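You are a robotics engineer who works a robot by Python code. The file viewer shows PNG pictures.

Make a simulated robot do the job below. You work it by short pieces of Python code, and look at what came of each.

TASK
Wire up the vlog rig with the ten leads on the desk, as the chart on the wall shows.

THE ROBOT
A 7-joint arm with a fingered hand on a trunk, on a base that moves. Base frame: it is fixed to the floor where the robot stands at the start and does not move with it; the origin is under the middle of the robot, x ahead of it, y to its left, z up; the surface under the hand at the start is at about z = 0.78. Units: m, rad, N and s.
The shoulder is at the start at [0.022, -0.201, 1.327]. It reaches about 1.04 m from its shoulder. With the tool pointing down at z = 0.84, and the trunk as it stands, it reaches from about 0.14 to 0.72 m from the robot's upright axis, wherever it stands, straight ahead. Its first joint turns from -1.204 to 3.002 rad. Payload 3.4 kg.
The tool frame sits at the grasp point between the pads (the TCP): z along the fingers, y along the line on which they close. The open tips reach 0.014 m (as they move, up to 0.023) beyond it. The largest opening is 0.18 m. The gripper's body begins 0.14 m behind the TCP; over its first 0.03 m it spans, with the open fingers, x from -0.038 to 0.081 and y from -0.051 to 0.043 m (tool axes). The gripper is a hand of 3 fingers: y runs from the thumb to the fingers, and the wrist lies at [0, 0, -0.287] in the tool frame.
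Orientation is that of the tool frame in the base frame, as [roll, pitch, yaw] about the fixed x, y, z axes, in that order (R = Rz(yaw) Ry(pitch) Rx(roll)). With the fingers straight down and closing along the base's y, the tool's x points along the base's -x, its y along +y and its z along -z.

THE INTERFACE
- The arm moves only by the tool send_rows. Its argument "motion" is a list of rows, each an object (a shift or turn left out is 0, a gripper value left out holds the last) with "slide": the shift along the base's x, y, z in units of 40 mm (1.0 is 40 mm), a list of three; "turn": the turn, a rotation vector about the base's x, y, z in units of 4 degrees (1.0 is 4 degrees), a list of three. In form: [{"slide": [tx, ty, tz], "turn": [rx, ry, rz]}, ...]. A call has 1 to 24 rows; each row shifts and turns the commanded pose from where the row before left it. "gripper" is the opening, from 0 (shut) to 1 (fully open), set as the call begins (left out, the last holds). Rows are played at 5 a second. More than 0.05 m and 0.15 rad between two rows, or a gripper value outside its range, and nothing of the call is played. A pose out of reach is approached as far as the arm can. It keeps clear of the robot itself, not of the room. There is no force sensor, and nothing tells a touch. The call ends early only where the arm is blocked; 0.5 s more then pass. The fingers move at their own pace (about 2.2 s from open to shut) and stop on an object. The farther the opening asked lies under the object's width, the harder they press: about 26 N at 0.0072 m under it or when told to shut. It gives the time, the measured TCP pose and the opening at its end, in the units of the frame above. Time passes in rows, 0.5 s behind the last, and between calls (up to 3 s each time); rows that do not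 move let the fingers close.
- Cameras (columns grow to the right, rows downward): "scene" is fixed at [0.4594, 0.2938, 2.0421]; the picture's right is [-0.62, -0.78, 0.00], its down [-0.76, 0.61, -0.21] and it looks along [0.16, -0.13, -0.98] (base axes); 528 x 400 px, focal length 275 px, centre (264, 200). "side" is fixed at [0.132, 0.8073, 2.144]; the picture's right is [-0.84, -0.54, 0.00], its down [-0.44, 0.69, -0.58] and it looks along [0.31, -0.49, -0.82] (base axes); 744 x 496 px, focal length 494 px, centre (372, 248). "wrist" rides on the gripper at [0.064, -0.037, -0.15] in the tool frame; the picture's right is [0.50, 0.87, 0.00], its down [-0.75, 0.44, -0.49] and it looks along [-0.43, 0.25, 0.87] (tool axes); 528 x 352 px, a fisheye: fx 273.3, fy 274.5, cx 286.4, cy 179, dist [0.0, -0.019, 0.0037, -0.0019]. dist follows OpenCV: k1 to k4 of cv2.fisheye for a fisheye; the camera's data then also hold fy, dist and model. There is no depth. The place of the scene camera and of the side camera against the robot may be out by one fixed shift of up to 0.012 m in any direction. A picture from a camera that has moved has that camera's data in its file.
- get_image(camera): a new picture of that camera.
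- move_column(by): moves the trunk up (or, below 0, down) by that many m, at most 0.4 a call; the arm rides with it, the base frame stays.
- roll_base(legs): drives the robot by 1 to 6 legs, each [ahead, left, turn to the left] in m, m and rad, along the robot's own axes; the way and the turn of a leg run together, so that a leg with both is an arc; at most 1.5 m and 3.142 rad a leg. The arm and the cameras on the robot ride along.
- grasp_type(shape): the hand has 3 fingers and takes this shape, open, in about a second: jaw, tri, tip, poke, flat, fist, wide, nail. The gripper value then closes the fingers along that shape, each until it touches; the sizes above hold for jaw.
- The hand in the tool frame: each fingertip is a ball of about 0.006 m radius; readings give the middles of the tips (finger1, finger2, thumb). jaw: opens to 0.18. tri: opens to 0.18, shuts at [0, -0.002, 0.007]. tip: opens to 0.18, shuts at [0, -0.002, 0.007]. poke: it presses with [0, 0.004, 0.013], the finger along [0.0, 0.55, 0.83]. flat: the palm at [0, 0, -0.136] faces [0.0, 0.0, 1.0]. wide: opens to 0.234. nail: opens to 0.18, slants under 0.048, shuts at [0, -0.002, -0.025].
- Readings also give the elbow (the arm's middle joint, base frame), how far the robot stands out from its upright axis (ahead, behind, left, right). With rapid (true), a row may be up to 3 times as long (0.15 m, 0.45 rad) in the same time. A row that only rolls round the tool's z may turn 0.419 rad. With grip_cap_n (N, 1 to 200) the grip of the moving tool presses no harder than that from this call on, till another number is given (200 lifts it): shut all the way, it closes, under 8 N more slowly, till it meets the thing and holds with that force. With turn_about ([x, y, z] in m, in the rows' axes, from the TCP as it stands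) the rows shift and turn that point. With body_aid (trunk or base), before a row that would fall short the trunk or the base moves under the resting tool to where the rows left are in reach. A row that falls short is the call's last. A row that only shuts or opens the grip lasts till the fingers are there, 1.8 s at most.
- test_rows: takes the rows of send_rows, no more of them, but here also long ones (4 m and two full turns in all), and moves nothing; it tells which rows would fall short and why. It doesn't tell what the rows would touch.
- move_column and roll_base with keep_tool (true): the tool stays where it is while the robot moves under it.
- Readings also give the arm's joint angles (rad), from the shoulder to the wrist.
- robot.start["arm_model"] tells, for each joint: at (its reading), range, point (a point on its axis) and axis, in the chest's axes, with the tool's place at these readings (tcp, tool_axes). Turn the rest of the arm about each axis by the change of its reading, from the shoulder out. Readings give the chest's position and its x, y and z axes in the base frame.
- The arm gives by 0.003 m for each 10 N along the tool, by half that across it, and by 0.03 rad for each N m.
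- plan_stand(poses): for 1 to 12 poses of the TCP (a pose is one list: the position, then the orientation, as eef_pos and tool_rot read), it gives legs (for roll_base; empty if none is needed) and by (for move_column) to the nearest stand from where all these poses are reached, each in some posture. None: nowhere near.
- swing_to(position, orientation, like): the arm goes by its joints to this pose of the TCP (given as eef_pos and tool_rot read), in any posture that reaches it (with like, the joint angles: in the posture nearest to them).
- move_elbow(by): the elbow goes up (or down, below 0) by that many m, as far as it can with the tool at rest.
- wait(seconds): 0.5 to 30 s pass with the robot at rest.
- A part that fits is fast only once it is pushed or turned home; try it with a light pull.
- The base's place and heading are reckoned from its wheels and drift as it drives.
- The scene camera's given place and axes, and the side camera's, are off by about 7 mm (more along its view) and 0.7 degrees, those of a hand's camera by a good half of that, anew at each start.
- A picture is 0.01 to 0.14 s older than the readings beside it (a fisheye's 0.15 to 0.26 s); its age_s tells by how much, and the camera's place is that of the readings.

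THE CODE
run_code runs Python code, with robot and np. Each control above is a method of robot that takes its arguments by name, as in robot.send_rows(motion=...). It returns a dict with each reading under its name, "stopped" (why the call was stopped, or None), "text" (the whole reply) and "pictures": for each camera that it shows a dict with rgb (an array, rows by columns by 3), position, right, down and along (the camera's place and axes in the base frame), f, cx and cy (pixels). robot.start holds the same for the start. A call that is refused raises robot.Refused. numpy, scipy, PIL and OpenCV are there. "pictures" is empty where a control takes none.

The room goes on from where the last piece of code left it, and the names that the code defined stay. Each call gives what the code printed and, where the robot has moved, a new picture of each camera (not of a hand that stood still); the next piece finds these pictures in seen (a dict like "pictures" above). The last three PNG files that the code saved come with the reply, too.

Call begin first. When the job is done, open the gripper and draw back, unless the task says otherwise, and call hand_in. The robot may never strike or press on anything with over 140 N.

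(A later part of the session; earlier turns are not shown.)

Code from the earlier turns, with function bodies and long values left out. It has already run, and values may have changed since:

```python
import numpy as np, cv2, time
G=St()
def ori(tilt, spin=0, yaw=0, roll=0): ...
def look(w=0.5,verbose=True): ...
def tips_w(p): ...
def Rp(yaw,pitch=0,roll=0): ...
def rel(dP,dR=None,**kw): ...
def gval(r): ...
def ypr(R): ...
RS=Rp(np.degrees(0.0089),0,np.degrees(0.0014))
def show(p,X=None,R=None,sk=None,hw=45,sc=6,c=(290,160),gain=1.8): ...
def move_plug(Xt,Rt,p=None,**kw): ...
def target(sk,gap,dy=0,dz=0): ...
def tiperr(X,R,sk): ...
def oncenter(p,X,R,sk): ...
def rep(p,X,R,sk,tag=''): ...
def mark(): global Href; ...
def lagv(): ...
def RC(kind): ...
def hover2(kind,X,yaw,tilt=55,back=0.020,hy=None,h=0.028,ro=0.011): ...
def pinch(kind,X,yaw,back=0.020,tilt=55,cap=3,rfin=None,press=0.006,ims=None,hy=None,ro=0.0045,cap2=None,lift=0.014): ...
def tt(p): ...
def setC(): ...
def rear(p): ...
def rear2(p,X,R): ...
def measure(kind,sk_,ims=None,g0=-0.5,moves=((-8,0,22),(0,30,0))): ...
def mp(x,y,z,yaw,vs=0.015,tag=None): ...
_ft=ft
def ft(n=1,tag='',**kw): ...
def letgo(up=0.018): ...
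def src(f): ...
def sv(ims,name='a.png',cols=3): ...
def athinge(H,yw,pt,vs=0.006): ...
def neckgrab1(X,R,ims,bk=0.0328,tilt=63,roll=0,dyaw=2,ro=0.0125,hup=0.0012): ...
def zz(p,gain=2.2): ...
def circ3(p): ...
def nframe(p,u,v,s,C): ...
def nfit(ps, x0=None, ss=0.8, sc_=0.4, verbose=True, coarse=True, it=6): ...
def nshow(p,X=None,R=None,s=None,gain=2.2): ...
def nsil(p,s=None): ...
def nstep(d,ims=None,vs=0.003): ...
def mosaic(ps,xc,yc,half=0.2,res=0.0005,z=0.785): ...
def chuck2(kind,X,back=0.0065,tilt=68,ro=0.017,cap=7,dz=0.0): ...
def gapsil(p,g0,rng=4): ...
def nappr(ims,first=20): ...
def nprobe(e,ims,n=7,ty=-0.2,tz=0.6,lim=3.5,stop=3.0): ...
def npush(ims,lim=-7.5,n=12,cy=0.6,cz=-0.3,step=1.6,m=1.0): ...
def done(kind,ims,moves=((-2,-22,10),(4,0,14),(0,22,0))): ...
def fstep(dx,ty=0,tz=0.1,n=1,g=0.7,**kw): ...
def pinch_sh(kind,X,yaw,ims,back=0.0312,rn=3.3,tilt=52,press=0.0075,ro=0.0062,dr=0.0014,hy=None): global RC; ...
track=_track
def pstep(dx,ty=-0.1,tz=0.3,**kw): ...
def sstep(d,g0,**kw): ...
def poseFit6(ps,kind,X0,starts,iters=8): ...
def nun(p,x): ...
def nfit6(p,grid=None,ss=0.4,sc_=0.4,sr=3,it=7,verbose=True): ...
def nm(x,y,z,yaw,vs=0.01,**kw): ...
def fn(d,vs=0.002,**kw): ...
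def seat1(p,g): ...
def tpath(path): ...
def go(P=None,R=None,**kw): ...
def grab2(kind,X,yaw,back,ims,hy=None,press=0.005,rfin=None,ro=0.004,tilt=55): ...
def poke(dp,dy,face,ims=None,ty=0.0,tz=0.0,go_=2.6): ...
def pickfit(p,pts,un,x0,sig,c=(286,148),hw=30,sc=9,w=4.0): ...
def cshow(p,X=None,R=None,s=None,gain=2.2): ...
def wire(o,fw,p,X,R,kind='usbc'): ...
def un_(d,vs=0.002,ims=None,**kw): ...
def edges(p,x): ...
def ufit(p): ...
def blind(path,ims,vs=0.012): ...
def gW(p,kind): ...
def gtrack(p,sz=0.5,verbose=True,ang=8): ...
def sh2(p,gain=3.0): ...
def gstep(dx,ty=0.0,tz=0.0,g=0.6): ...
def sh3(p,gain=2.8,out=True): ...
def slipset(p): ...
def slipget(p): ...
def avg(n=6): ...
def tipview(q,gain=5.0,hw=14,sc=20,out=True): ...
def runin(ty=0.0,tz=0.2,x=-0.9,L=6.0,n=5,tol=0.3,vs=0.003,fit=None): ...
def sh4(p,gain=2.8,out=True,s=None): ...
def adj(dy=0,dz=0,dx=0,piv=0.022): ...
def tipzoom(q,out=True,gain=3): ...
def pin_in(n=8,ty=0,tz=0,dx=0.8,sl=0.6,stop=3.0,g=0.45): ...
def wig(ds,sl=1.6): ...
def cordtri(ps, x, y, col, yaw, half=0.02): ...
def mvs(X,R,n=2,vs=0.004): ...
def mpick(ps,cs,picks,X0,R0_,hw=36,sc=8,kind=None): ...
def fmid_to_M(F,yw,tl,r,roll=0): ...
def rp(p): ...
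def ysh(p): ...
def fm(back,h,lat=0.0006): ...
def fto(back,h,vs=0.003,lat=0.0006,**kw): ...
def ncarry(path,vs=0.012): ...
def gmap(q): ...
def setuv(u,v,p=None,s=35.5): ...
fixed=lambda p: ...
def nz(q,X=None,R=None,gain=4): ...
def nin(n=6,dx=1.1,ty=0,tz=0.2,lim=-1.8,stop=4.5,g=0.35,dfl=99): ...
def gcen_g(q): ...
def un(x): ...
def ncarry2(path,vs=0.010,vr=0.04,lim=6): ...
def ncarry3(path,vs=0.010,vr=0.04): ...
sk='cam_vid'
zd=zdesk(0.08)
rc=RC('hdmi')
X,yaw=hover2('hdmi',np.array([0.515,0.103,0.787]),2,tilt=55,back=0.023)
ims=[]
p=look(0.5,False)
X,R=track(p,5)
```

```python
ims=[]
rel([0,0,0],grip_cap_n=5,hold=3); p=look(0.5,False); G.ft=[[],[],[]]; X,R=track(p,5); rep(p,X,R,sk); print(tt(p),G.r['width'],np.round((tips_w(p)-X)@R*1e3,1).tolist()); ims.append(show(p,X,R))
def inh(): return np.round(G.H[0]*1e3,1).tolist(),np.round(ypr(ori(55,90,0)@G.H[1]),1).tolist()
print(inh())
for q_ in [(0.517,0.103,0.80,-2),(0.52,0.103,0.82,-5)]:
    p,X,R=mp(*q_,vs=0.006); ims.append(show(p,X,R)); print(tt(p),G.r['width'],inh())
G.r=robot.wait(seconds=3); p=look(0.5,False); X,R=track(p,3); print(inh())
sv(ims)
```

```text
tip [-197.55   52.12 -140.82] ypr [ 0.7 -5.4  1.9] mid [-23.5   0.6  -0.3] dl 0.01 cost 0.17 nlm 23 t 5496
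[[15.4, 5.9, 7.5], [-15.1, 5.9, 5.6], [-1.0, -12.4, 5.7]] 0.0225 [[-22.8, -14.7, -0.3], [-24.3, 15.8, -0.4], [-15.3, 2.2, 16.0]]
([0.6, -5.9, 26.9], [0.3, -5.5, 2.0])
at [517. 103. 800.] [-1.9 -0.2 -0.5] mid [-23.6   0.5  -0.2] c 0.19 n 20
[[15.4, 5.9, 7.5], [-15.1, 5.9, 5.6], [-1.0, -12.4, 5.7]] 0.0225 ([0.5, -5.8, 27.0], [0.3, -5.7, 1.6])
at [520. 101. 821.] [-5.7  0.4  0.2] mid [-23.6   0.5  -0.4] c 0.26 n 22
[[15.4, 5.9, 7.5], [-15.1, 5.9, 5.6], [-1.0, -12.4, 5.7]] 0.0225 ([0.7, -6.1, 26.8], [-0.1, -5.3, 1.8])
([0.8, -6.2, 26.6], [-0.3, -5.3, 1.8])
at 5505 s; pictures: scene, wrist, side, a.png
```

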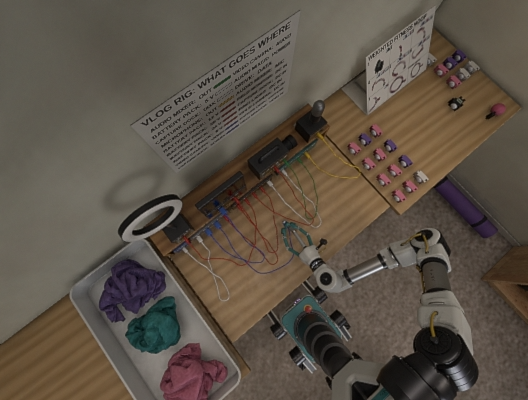

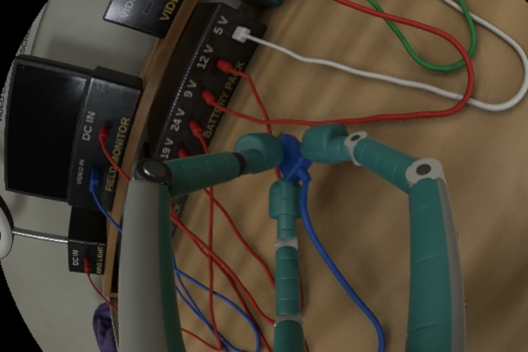

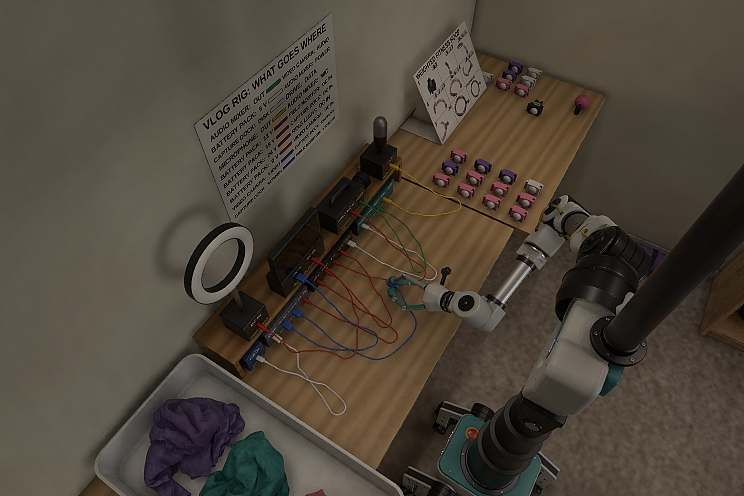

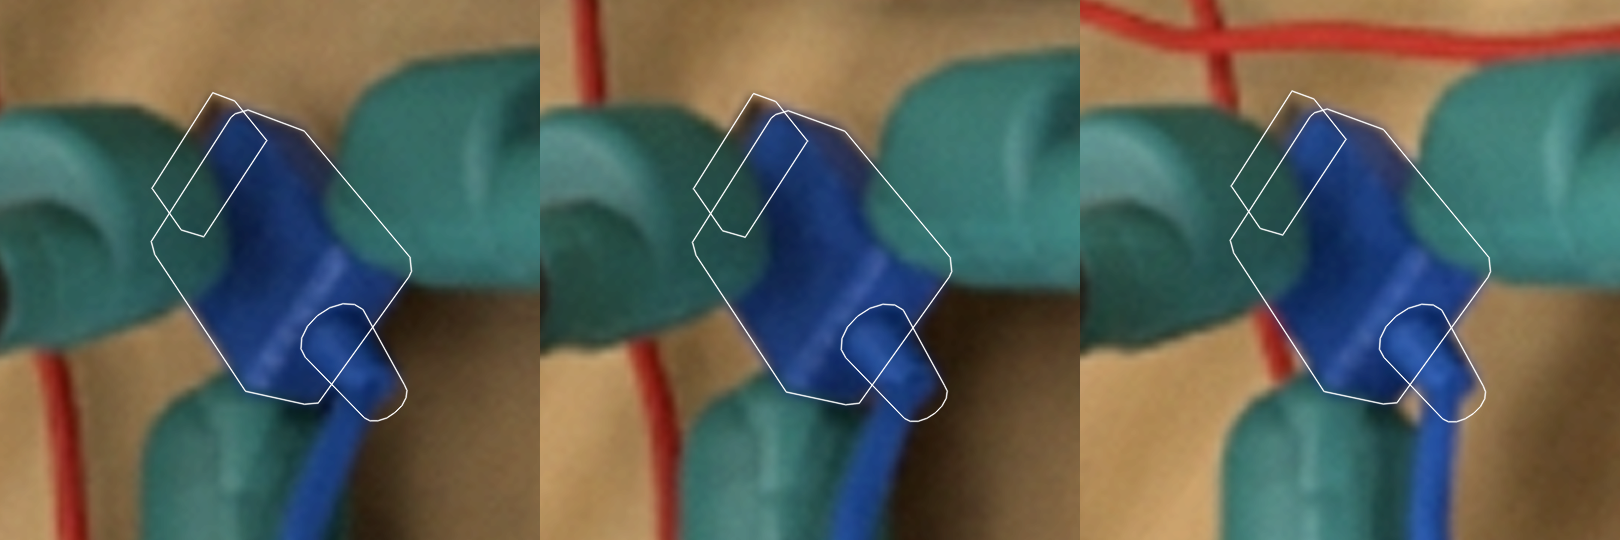

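```python
ims=[]
for q_ in [(0.53,0.105,0.86,-8),(0.545,0.11,0.90,-10),(0.57,0.11,0.93,-10),(0.60,0.10,0.94,-10)]:
    p,X,R=mp(*q_,vs=0.008); ims.append(show(p,X,R,sc=5,hw=48)); print(tt(p),G.r['width'],inh(),G.r['elbow'])
    if abs(ypr(R)[1])>5 or abs(ypr(R)[0]-q_[3])>5 or G.cost>0.6: print('CHECK'); break
sv(ims,cols=4)
```

```text
at [531. 108. 860.] [-8.  0. -1.] mid [-23.6   0.5  -0.4] c 0.31 n 20
[[15.4, 5.9, 7.5], [-15.1, 5.9, 5.6], [-1.0, -12.4, 5.7]] 0.0225 ([0.9, -6.1, 26.8], [-0.5, -5.2, 0.7]) [0.1526, -0.1787, 1.0924]
at [544. 108. 899.] [-10.2   0.5  -0.6] mid [-23.4   0.6  -0.6] c 0.22 n 15
[[15.4, 5.9, 7.5], [-15.1, 5.9, 5.6], [-1.0, -12.4, 5.7]] 0.0225 ([1.0, -6.5, 26.4], [-0.5, -4.6, 0.4]) [0.1633, -0.1775, 1.0961]
at [570. 110. 931.] [-10.    0.1   0.2] mid [-23.3   0.4  -0.8] c 0.27 n 19
[[15.4, 5.9, 7.5], [-15.1, 5.9, 5.6], [-1.0, -12.4, 5.7]] 0.0225 ([0.7, -6.5, 26.2], [-0.3, -4.7, 0.6]) [0.1789, -0.1779, 1.1037]
at [600. 100. 939.] [-10.1   0.   -0.6] mid [-22.7   1.   -1.3] c 0.20 n 21
[[15.4, 5.9, 7.5], [-15.1, 5.9, 5.6], [-1.0, -12.4, 5.7]] 0.0225 ([1.3, -6.8, 25.4], [-0.4, -4.4, 0.2]) [0.1893, -0.1814, 1.1105]
at 5518 s; pictures: scene, wrist, side, a.png
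```

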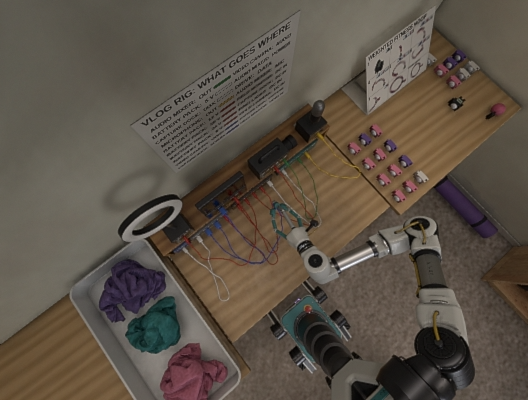

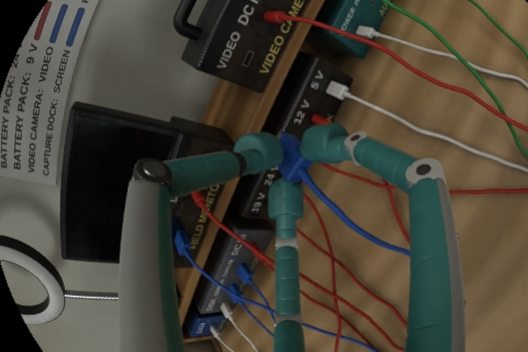

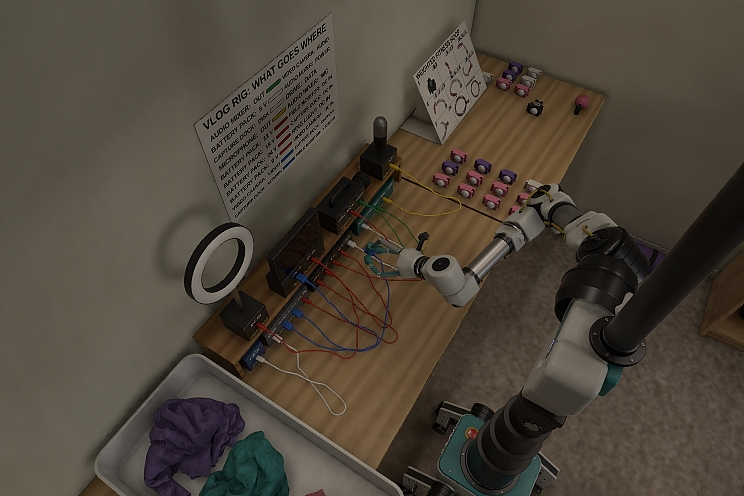

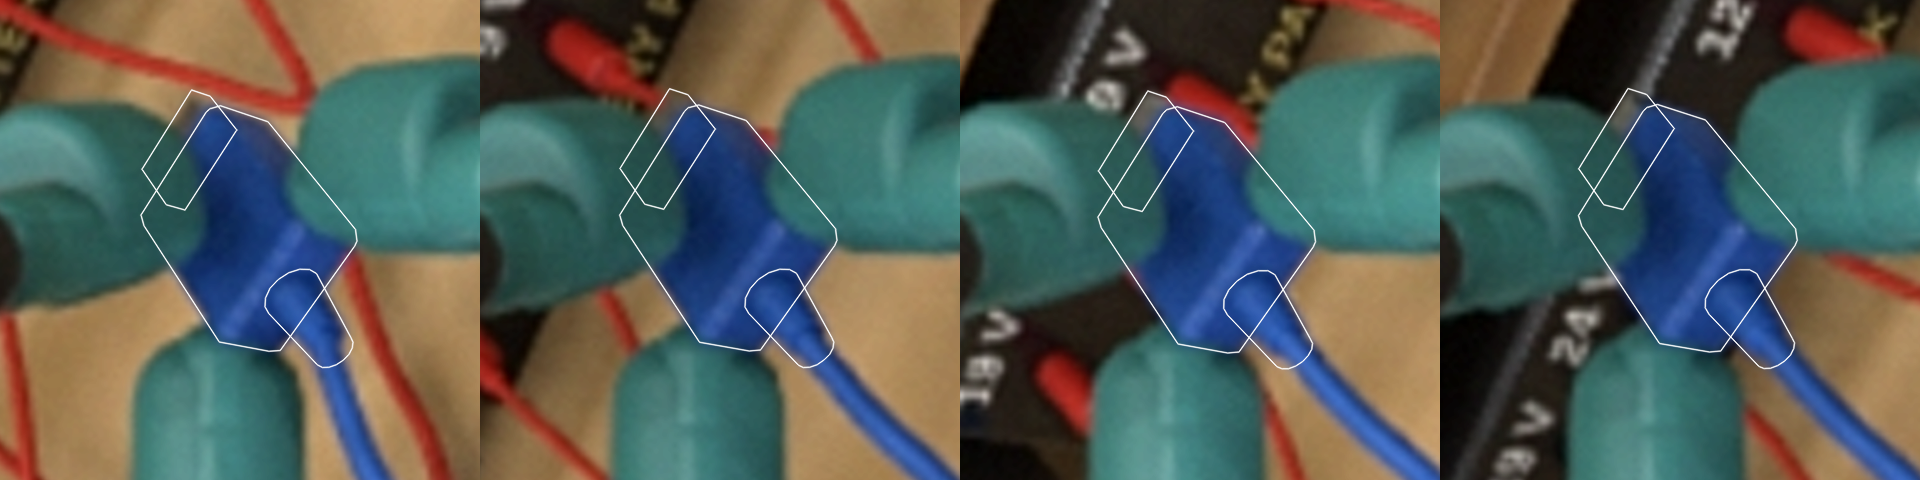

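```python
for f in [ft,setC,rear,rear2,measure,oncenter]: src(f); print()
G.H=(np.array([0.7,-6.0,26.8])*1e-3,ori(55,90,0).T@Rp(0,-5.3,1.5)); G.dl=0.02
X,R=track(p,3,fixdepth=True); print(inh()); ims=[]
for q_ in [(0.63,0.08,0.94,-6),(0.655,0.062,0.936,-2),(0.675,0.054,0.932,0.5)]:
    move_plug(np.array(q_[:3]),Rp(q_[3]),vs=0.007,vr=0.04); p=look(0.5,False); X,R=track(p,3,fixdepth=True); ims.append(show(p,X,R,sk,sc=6,hw=52,c=(285,150),gain=2.4)); print(np.round(X*1e3,1),np.round(ypr(R),1),tt(p),G.r['width'],inh(),'c %.2f'%G.cost,p['nlm'])
    if abs(ypr(R)[1])>4 or abs(ypr(R)[0]-q_[3])>4 or G.cost>0.6: print('CHECK'); break
sv(ims,cols=3)
```

```text
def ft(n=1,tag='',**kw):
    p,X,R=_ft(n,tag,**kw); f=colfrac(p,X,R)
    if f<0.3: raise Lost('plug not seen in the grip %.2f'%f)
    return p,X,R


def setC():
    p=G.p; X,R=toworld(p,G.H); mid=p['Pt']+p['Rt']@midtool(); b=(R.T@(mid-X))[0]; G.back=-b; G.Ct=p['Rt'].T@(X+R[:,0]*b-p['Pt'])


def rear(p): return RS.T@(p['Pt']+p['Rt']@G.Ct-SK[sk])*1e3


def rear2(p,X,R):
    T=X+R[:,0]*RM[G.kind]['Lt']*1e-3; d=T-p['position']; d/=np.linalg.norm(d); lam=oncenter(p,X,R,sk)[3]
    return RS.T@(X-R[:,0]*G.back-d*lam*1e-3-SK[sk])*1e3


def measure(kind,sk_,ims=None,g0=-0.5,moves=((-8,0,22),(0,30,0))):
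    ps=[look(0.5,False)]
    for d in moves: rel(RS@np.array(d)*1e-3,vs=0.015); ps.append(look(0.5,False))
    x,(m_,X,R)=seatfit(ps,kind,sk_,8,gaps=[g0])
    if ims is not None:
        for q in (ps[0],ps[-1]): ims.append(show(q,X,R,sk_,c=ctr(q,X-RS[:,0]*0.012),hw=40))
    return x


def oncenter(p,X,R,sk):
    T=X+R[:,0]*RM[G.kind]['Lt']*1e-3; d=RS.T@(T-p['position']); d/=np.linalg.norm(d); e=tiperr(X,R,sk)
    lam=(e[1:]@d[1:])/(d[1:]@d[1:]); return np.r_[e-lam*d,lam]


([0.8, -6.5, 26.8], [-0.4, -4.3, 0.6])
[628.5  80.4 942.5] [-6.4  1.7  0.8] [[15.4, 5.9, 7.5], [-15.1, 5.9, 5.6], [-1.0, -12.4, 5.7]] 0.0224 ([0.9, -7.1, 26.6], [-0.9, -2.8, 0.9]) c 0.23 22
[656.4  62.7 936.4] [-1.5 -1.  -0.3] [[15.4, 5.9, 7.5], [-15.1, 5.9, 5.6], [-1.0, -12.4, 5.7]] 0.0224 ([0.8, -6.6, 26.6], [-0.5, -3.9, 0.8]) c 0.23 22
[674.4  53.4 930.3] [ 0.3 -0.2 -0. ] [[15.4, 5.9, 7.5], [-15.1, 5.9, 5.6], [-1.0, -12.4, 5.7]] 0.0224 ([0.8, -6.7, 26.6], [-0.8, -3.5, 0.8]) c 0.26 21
at 5527 s; pictures: scene, wrist, side, a.png
```

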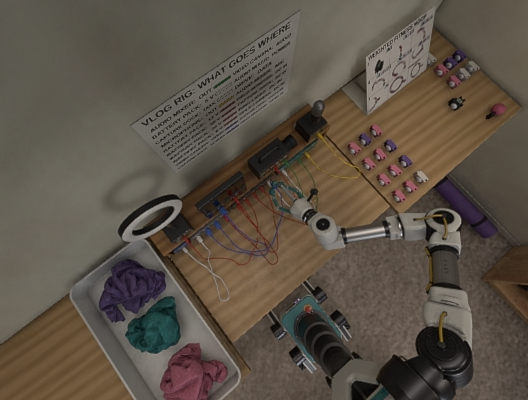

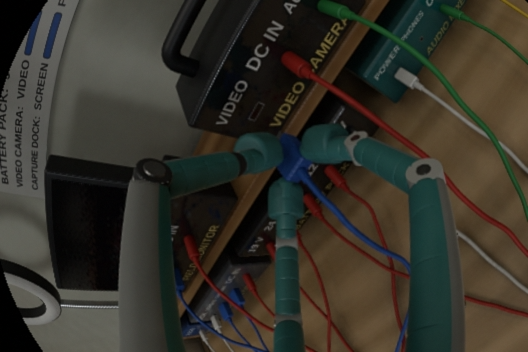

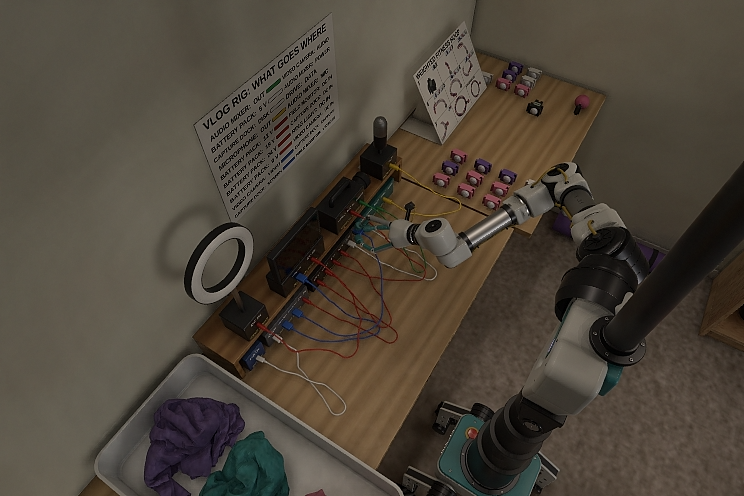

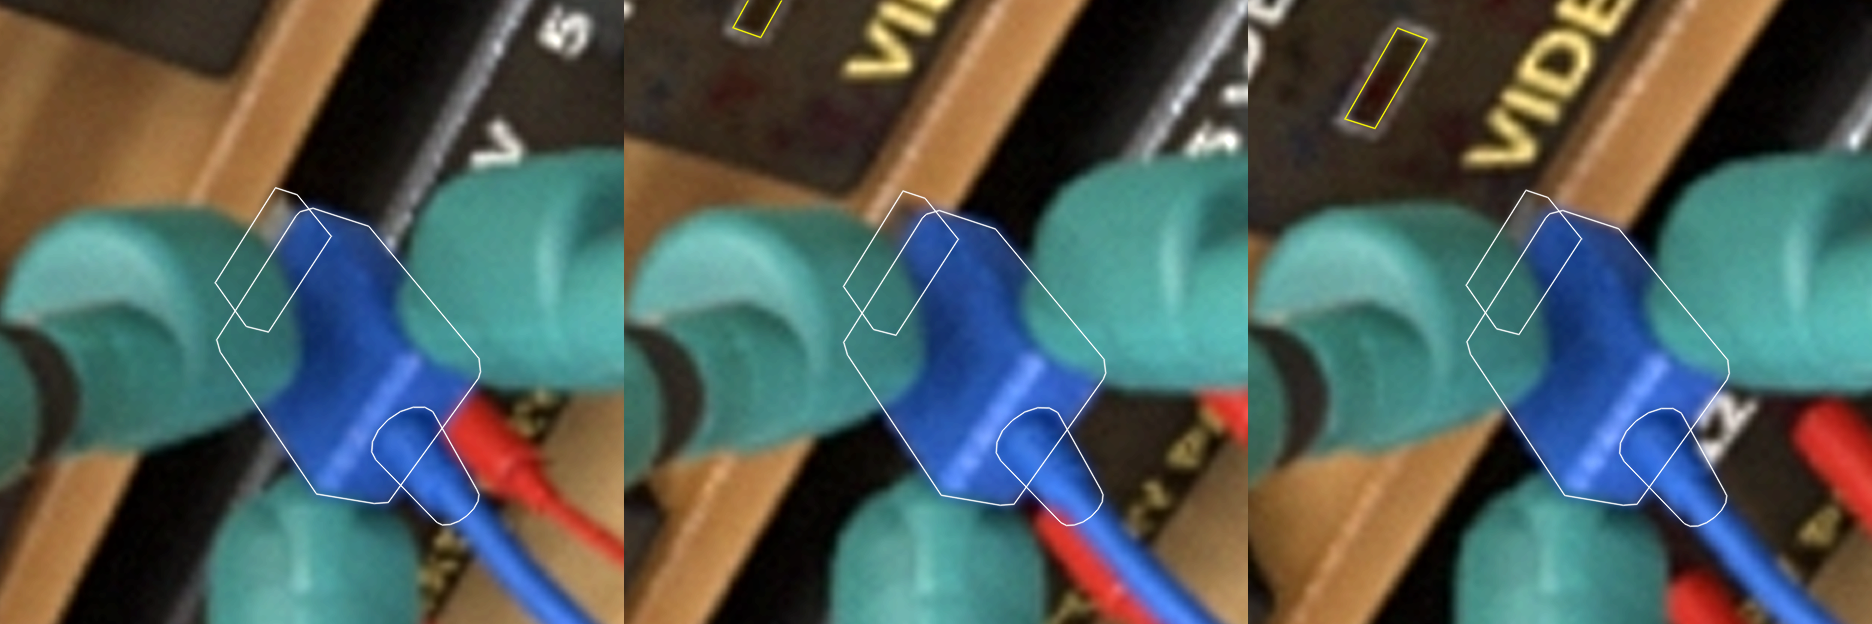

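```python
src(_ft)
def hstep(d=None,pose=None,vs=0.004,n=3):
    if pose is not None: move_plug(*pose,vs=vs,vr=0.04)
    elif d is not None: rel(RS@np.array(d)*1e-3,vs=vs)
    q=avg(n); X,R=track(q,3,fixdepth=True)
    print('tip',np.round(tiperr(X,R,sk),2),'ypr',np.round(ypr(RS.T@R),1),'oc',np.round(oncenter(q,X,R,sk),1),'lag',np.round(lagv(),1),inh(),'c %.2f'%G.cost,tt(q),G.r['width']); ims.append(show(q,X,R,sk,sc=8,hw=34,c=(286,152),gain=2.8)); return q,X,R
ims=[]; mark()
q,X,R=hstep(pose=target(sk,0.016),vs=0.006); q,X,R=hstep(pose=target(sk,0.008)); q,X,R=hstep(pose=target(sk,0.004))
sv(ims)
```

```text
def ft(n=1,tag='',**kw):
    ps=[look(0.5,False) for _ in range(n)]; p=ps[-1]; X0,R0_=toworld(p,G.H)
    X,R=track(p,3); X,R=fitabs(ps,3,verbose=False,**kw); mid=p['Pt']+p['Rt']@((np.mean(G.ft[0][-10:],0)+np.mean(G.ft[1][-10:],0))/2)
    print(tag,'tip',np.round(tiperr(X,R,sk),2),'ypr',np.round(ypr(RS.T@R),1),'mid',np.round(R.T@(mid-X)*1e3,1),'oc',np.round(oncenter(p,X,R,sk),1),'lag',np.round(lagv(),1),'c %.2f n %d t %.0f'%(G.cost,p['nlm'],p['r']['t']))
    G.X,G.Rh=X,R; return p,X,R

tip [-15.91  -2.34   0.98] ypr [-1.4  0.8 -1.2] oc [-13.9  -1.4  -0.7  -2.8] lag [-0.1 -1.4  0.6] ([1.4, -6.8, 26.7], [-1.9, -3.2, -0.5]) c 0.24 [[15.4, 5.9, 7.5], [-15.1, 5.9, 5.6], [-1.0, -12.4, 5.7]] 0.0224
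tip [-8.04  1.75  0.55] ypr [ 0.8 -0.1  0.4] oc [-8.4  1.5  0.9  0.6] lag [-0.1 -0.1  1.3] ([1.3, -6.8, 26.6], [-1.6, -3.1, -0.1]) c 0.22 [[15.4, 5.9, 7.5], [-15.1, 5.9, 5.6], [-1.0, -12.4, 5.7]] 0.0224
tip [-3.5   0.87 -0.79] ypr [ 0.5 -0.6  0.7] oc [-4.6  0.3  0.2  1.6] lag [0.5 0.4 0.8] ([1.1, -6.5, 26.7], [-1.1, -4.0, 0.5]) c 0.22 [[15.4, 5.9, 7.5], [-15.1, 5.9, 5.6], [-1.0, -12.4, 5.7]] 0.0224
at 5535 s; pictures: scene, wrist, side, a.png
```

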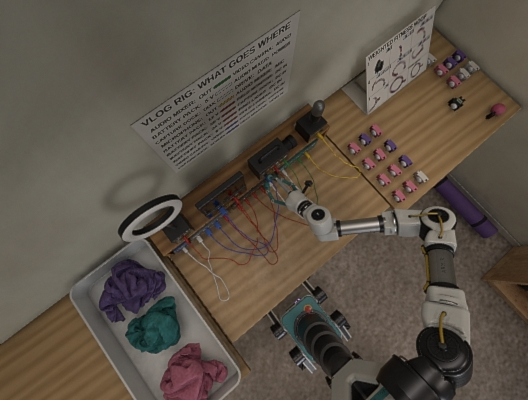

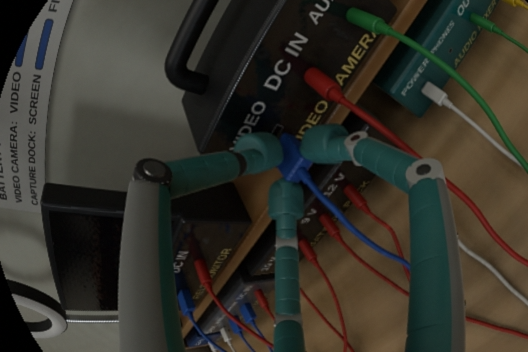

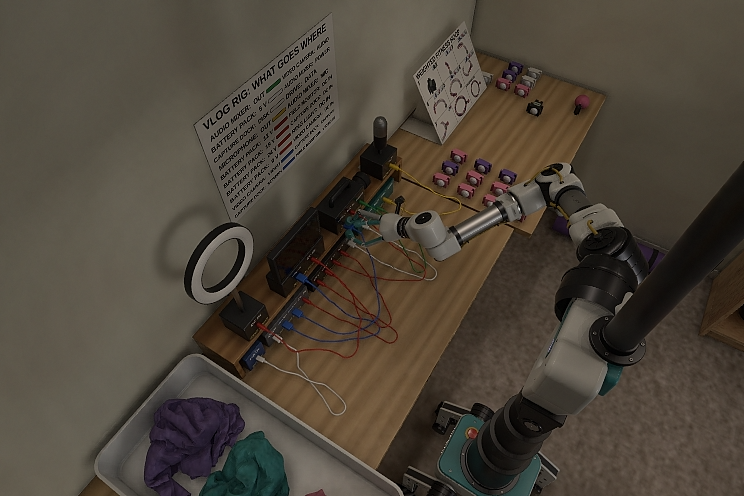

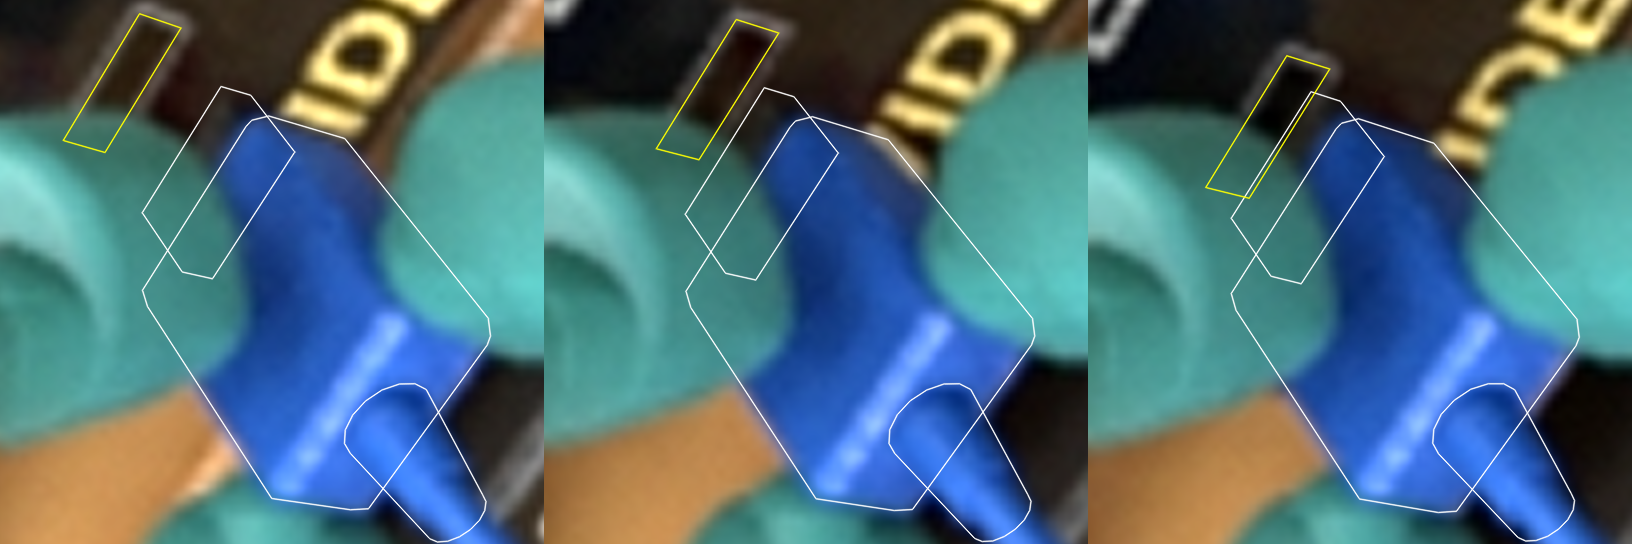

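```python
H_B=(np.array([0.85,-6.2,26.8])*1e-3,ori(55,90,0).T@Rp(-0.4,-4.8,1.1)); G.H=H_B
def hin(n,dx=1.0,ty=0,tz=0.1,lim=-1.8,stop=3,g=0.5):
    for k in range(n):
        G.H=H_B; X,R=fixed(G.p); e=tiperr(X,R,sk); rel(RS@np.r_[dx,np.clip([ty-e[1],tz-e[2]],-1,1)*g]*1e-3,vs=0.002); q=avg(3); X,R=fixed(q); e=tiperr(X,R,sk)
        X2,R2=track(q,3,fixdepth=True)
        print(np.round(e,1),'fit',np.round(tiperr(X2,R2,sk),1),np.round(ypr(RS.T@R2),1),'lag',np.round(lagv(),1),inh(),tt(q),G.r['width']); ims.append(show(q,X,R,sk,sc=8,hw=34,c=(286,152),gain=2.8)); G.H=H_B
        if lagv()[0]<lim or e[0]>stop: break
    return q
X,R=fixed(G.p); print(np.round(tiperr(X,R,sk),2),np.round(ypr(RS.T@R),1))
move_plug(*target(sk,0.0045),vs=0.003); look(0.5,False); X,R=fixed(G.p); print(np.round(tiperr(X,R,sk),2),np.round(ypr(RS.T@R),1)); mark()
ims=[]; q=hin(4,dx=0.9,stop=-1.3)
sv(ims)
```

```text
[-3.58  1.17 -1.23] [ 1.2 -1.5  1.3]
[-4.74 -0.31 -0.45] [-0.3 -0.3 -0.1]
[-3.7 -0.2 -0.5] fit [-3.6 -0.4 -0.2] [-0.8  0.5 -0.6] lag [ 0.1 -0.1 -0.4] ([1.0, -6.5, 26.7], [-0.9, -4.0, 0.5]) [[15.4, 5.9, 7.5], [-15.1, 5.9, 5.6], [-1.0, -12.4, 5.7]] 0.0224
[-3.   0.1 -1.1] fit [-2.9 -0.1 -0.7] [-0.9  0.5 -0.8] lag [-0.   0.1 -1.2] ([1.0, -6.4, 26.7], [-1.0, -4.1, 0.3]) [[15.4, 5.9, 7.5], [-15.1, 5.9, 5.6], [-1.0, -12.4, 5.7]] 0.0224
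[-2.1 -0.  -0.3] fit [-1.7 -0.4  1.9] [-1.5  3.8 -1.4] lag [-0.1  0.1 -1. ] ([1.1, -7.8, 26.3], [-1.7, -0.7, -0.3]) [[15.4, 5.9, 7.5], [-15.1, 5.9, 5.6], [-1.0, -12.4, 5.7]] 0.0224
[-1.4  0.4  0.2] fit [-1.2 -0.2  1.8] [-2.   2.8 -1.3] lag [-0.3  0.5 -0.6] ([1.2, -7.3, 26.4], [-2.1, -1.7, -0.2]) [[15.4, 5.9, 7.5], [-15.1, 5.9, 5.6], [-1.0, -12.4, 5.7]] 0.0225
at 5545 s; pictures: scene, wrist, side, a.png
```

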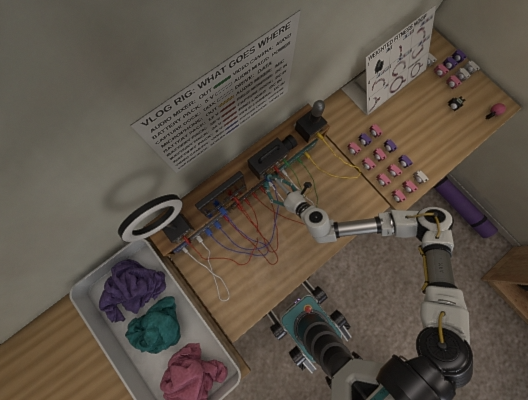

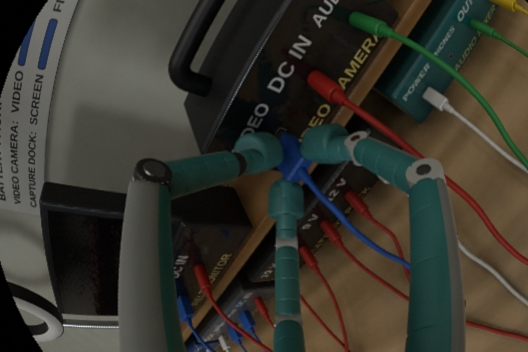

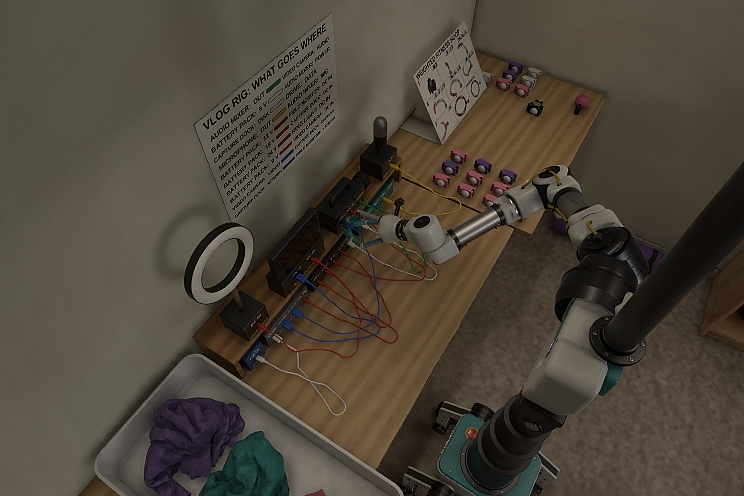

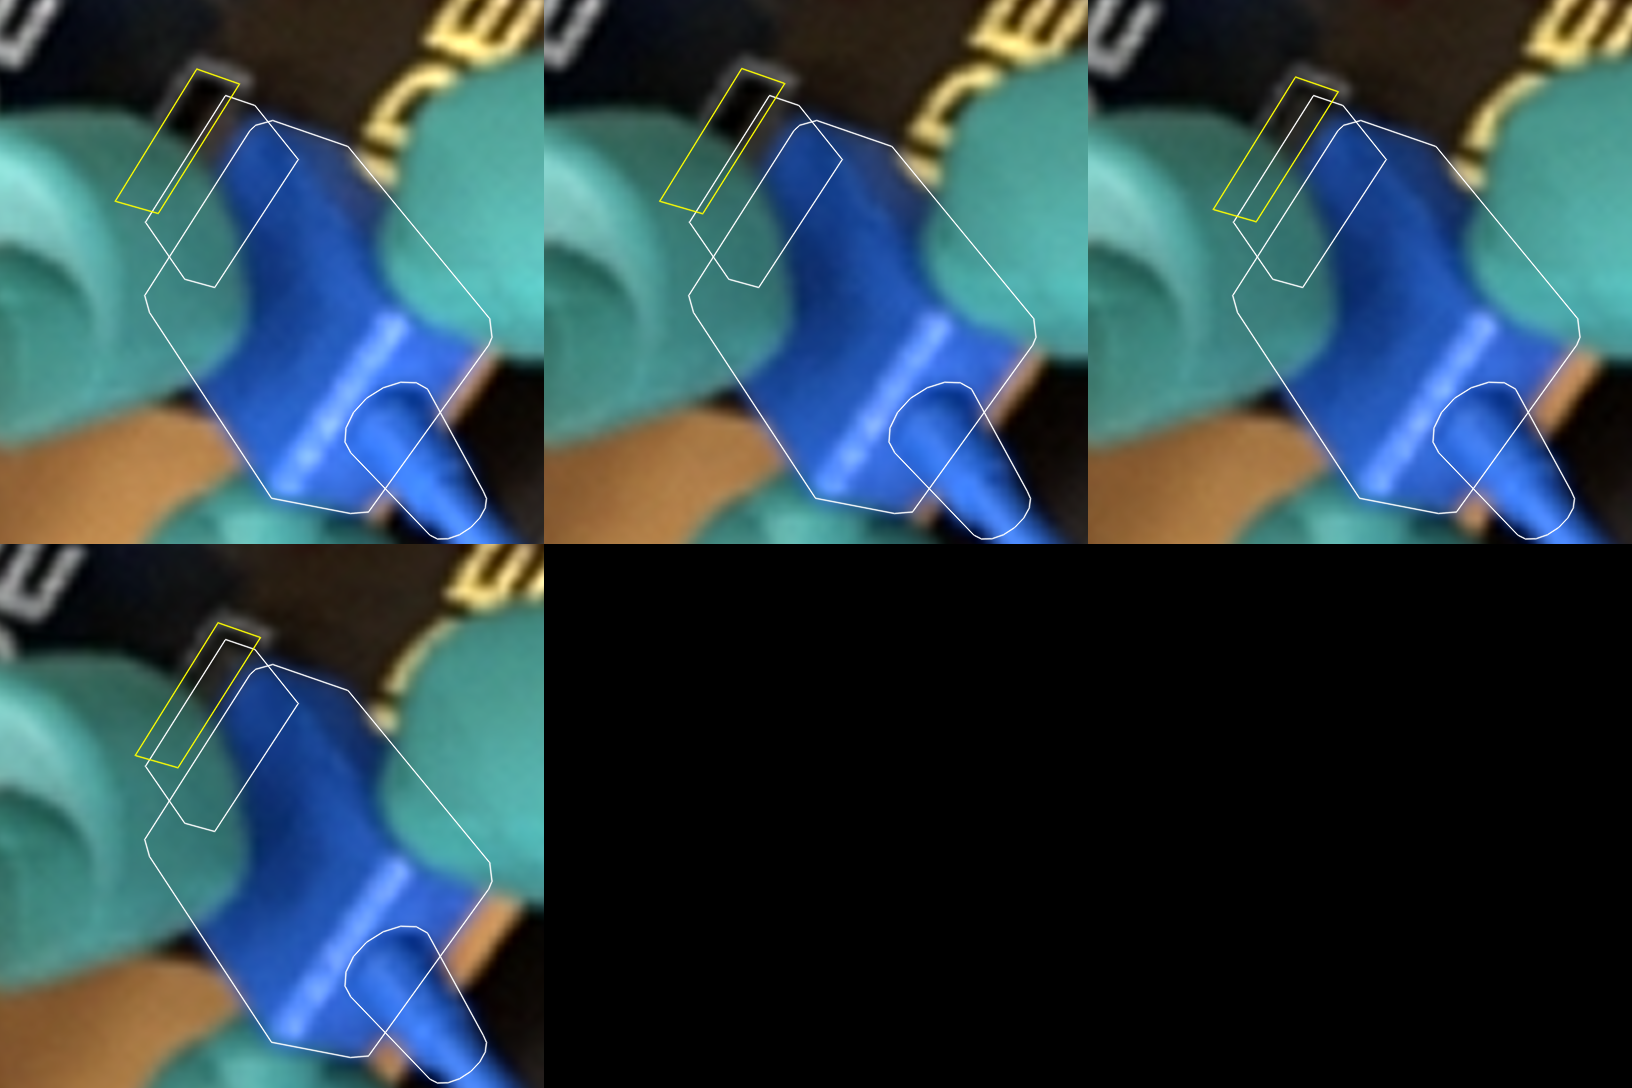

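```python
ims=[]; q=hin(5,dx=1.0,stop=3.2,lim=-1.8,g=0.45)
sv(ims)
```

```text
[-1.1  0.3  0.5] fit [-0.9 -0.1  1.8] [-1.7  2.4 -1.4] lag [-0.9  0.6 -0.3] ([1.1, -7.0, 26.4], [-1.9, -2.1, -0.3]) [[15.4, 5.9, 7.5], [-15.1, 5.9, 5.6], [-1.0, -12.4, 5.7]] 0.0225
[0.2 0.  0.5] fit [ 0.1 -0.2  1.6] [-1.   2.3 -0.2] lag [-0.7  0.4 -0.1] ([0.9, -6.7, 26.4], [-1.2, -2.2, 0.9]) [[15.4, 5.9, 7.5], [-15.1, 5.9, 5.6], [-1.0, -12.4, 5.7]] 0.0225
[ 0.7 -0.3  0. ] fit [-0.2 -0.4  1.6] [-0.4  2.2 -0.7] lag [-1.1  0.1 -0.4] ([1.0, -6.7, 25.4], [-0.6, -2.2, 0.4]) [[15.4, 5.9, 7.5], [-15.1, 5.9, 5.6], [-1.0, -12.4, 5.7]] 0.0225
[ 1.1 -0.4  0.3] fit [ 0.1 -0.5  1.7] [-0.3  2.1 -0.6] lag [-1.8 -0.2 -0.1] ([0.9, -6.6, 25.4], [-0.5, -2.3, 0.6]) [[15.4, 5.9, 7.5], [-15.1, 5.9, 5.6], [-1.0, -12.4, 5.7]] 0.0225
[ 2.2 -0.7 -0.1] fit [1.4 0.1 1.2] [ 0.1  3.6 -0.7] lag [-1.7 -0.6 -0.4] ([0.1, -6.4, 25.8], [-0.1, -0.7, 0.5]) [[14.4, 6.1, 6.3], [-15.1, 5.9, 5.6], [-1.0, -12.4, 5.7]] 0.0221
at 5555 s; pictures: scene, wrist, side, a.png
```

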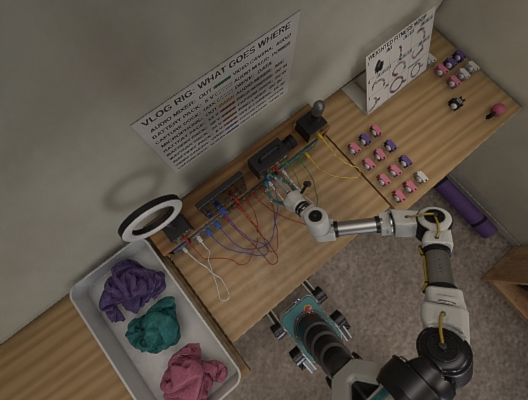

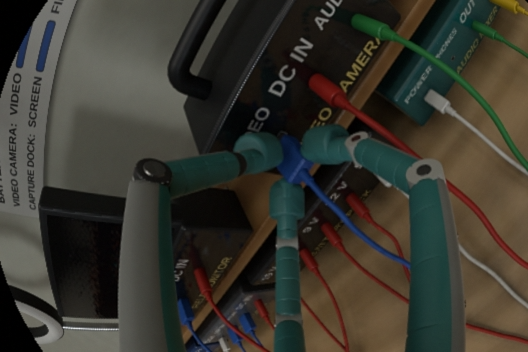

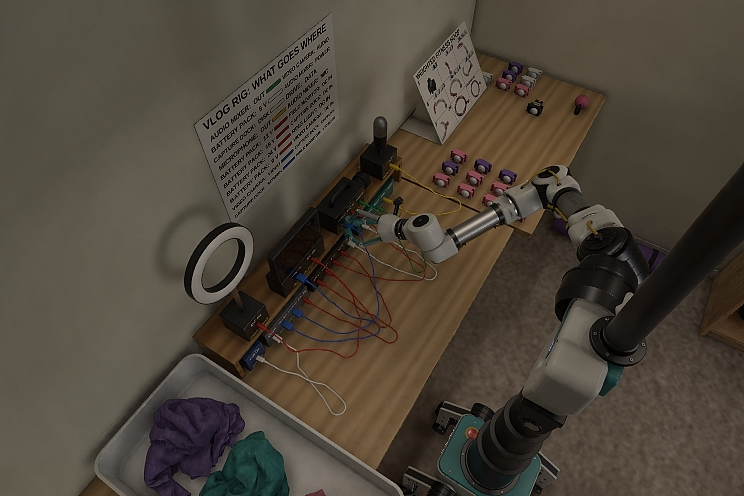

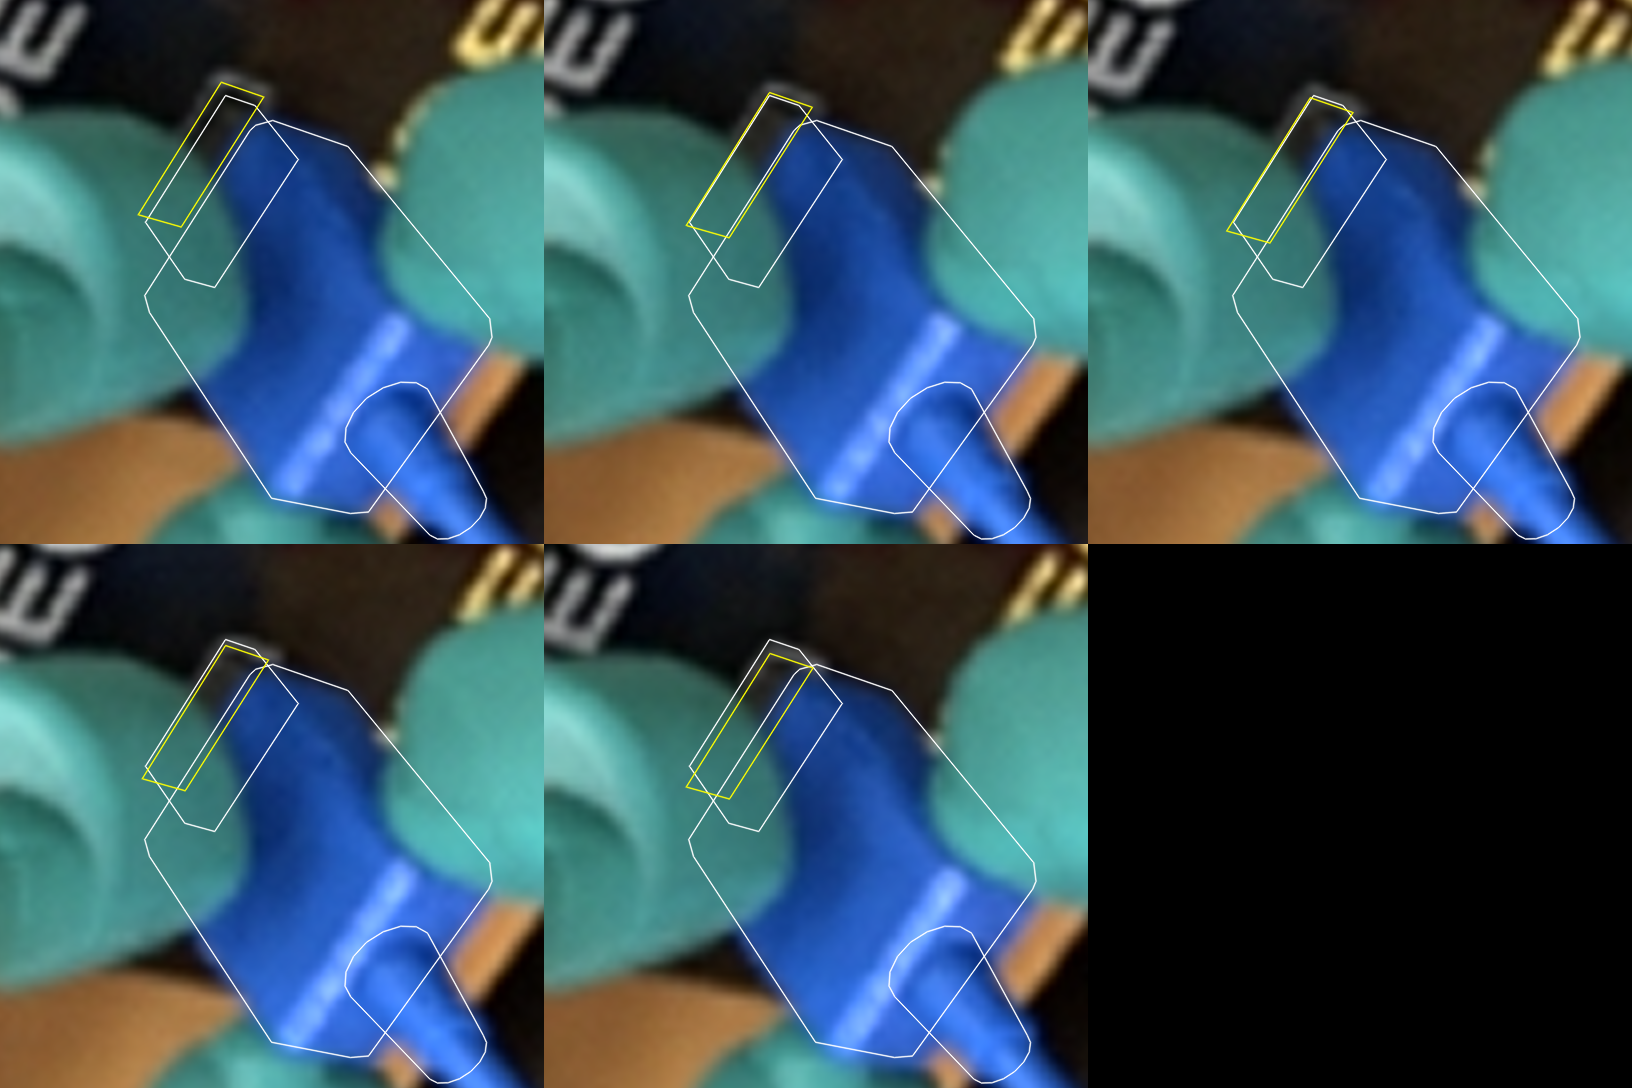

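```python
G.H=H_B; setC(); print(G.back,np.round(rear(G.p),1))
ims=[]; q=hin(3,dx=1.0,ty=-0.2,tz=0.2,stop=5,lim=-2.6,g=0.4); print(np.round(rear(G.p),1))
sv(ims)
```

```text
0.023878570452437242 [-30.5  -0.5   0.2]
[ 4.5 -0.2 -0.8] fit [2.2 0.3 0.5] [-0.9  7.   0.5] lag [-0.4 -0.3 -1.2] ([0.3, -5.2, 24.8], [-1.1, 2.6, 1.7]) [[14.7, 6.9, 7.3], [-15.1, 5.9, 5.6], [-1.0, -12.4, 5.7]] 0.022
[ 4.6 -0.2  0.1] fit [2.2 0.3 0.6] [-0.6  5.5  0.8] lag [-1.2 -0.4 -0.8] ([0.2, -4.7, 24.9], [-0.8, 1.2, 2.0]) [[14.7, 6.9, 7.3], [-15.6, 7.5, 6.5], [-1.0, -12.4, 5.7]] 0.022
[ 5.2 -0.8  1. ] fit [2.2 0.3 0.5] [ 0.3  3.9 -0. ] lag [-1.7 -1.   0.1] ([-0.2, -3.7, 24.9], [0.1, -0.5, 1.2]) [[14.7, 6.9, 7.3], [-15.6, 7.5, 6.5], [-1.0, -12.4, 5.7]] 0.022
[-27.4  -0.7   1.3]
at 5561 s; pictures: scene, wrist, side, a.png
```

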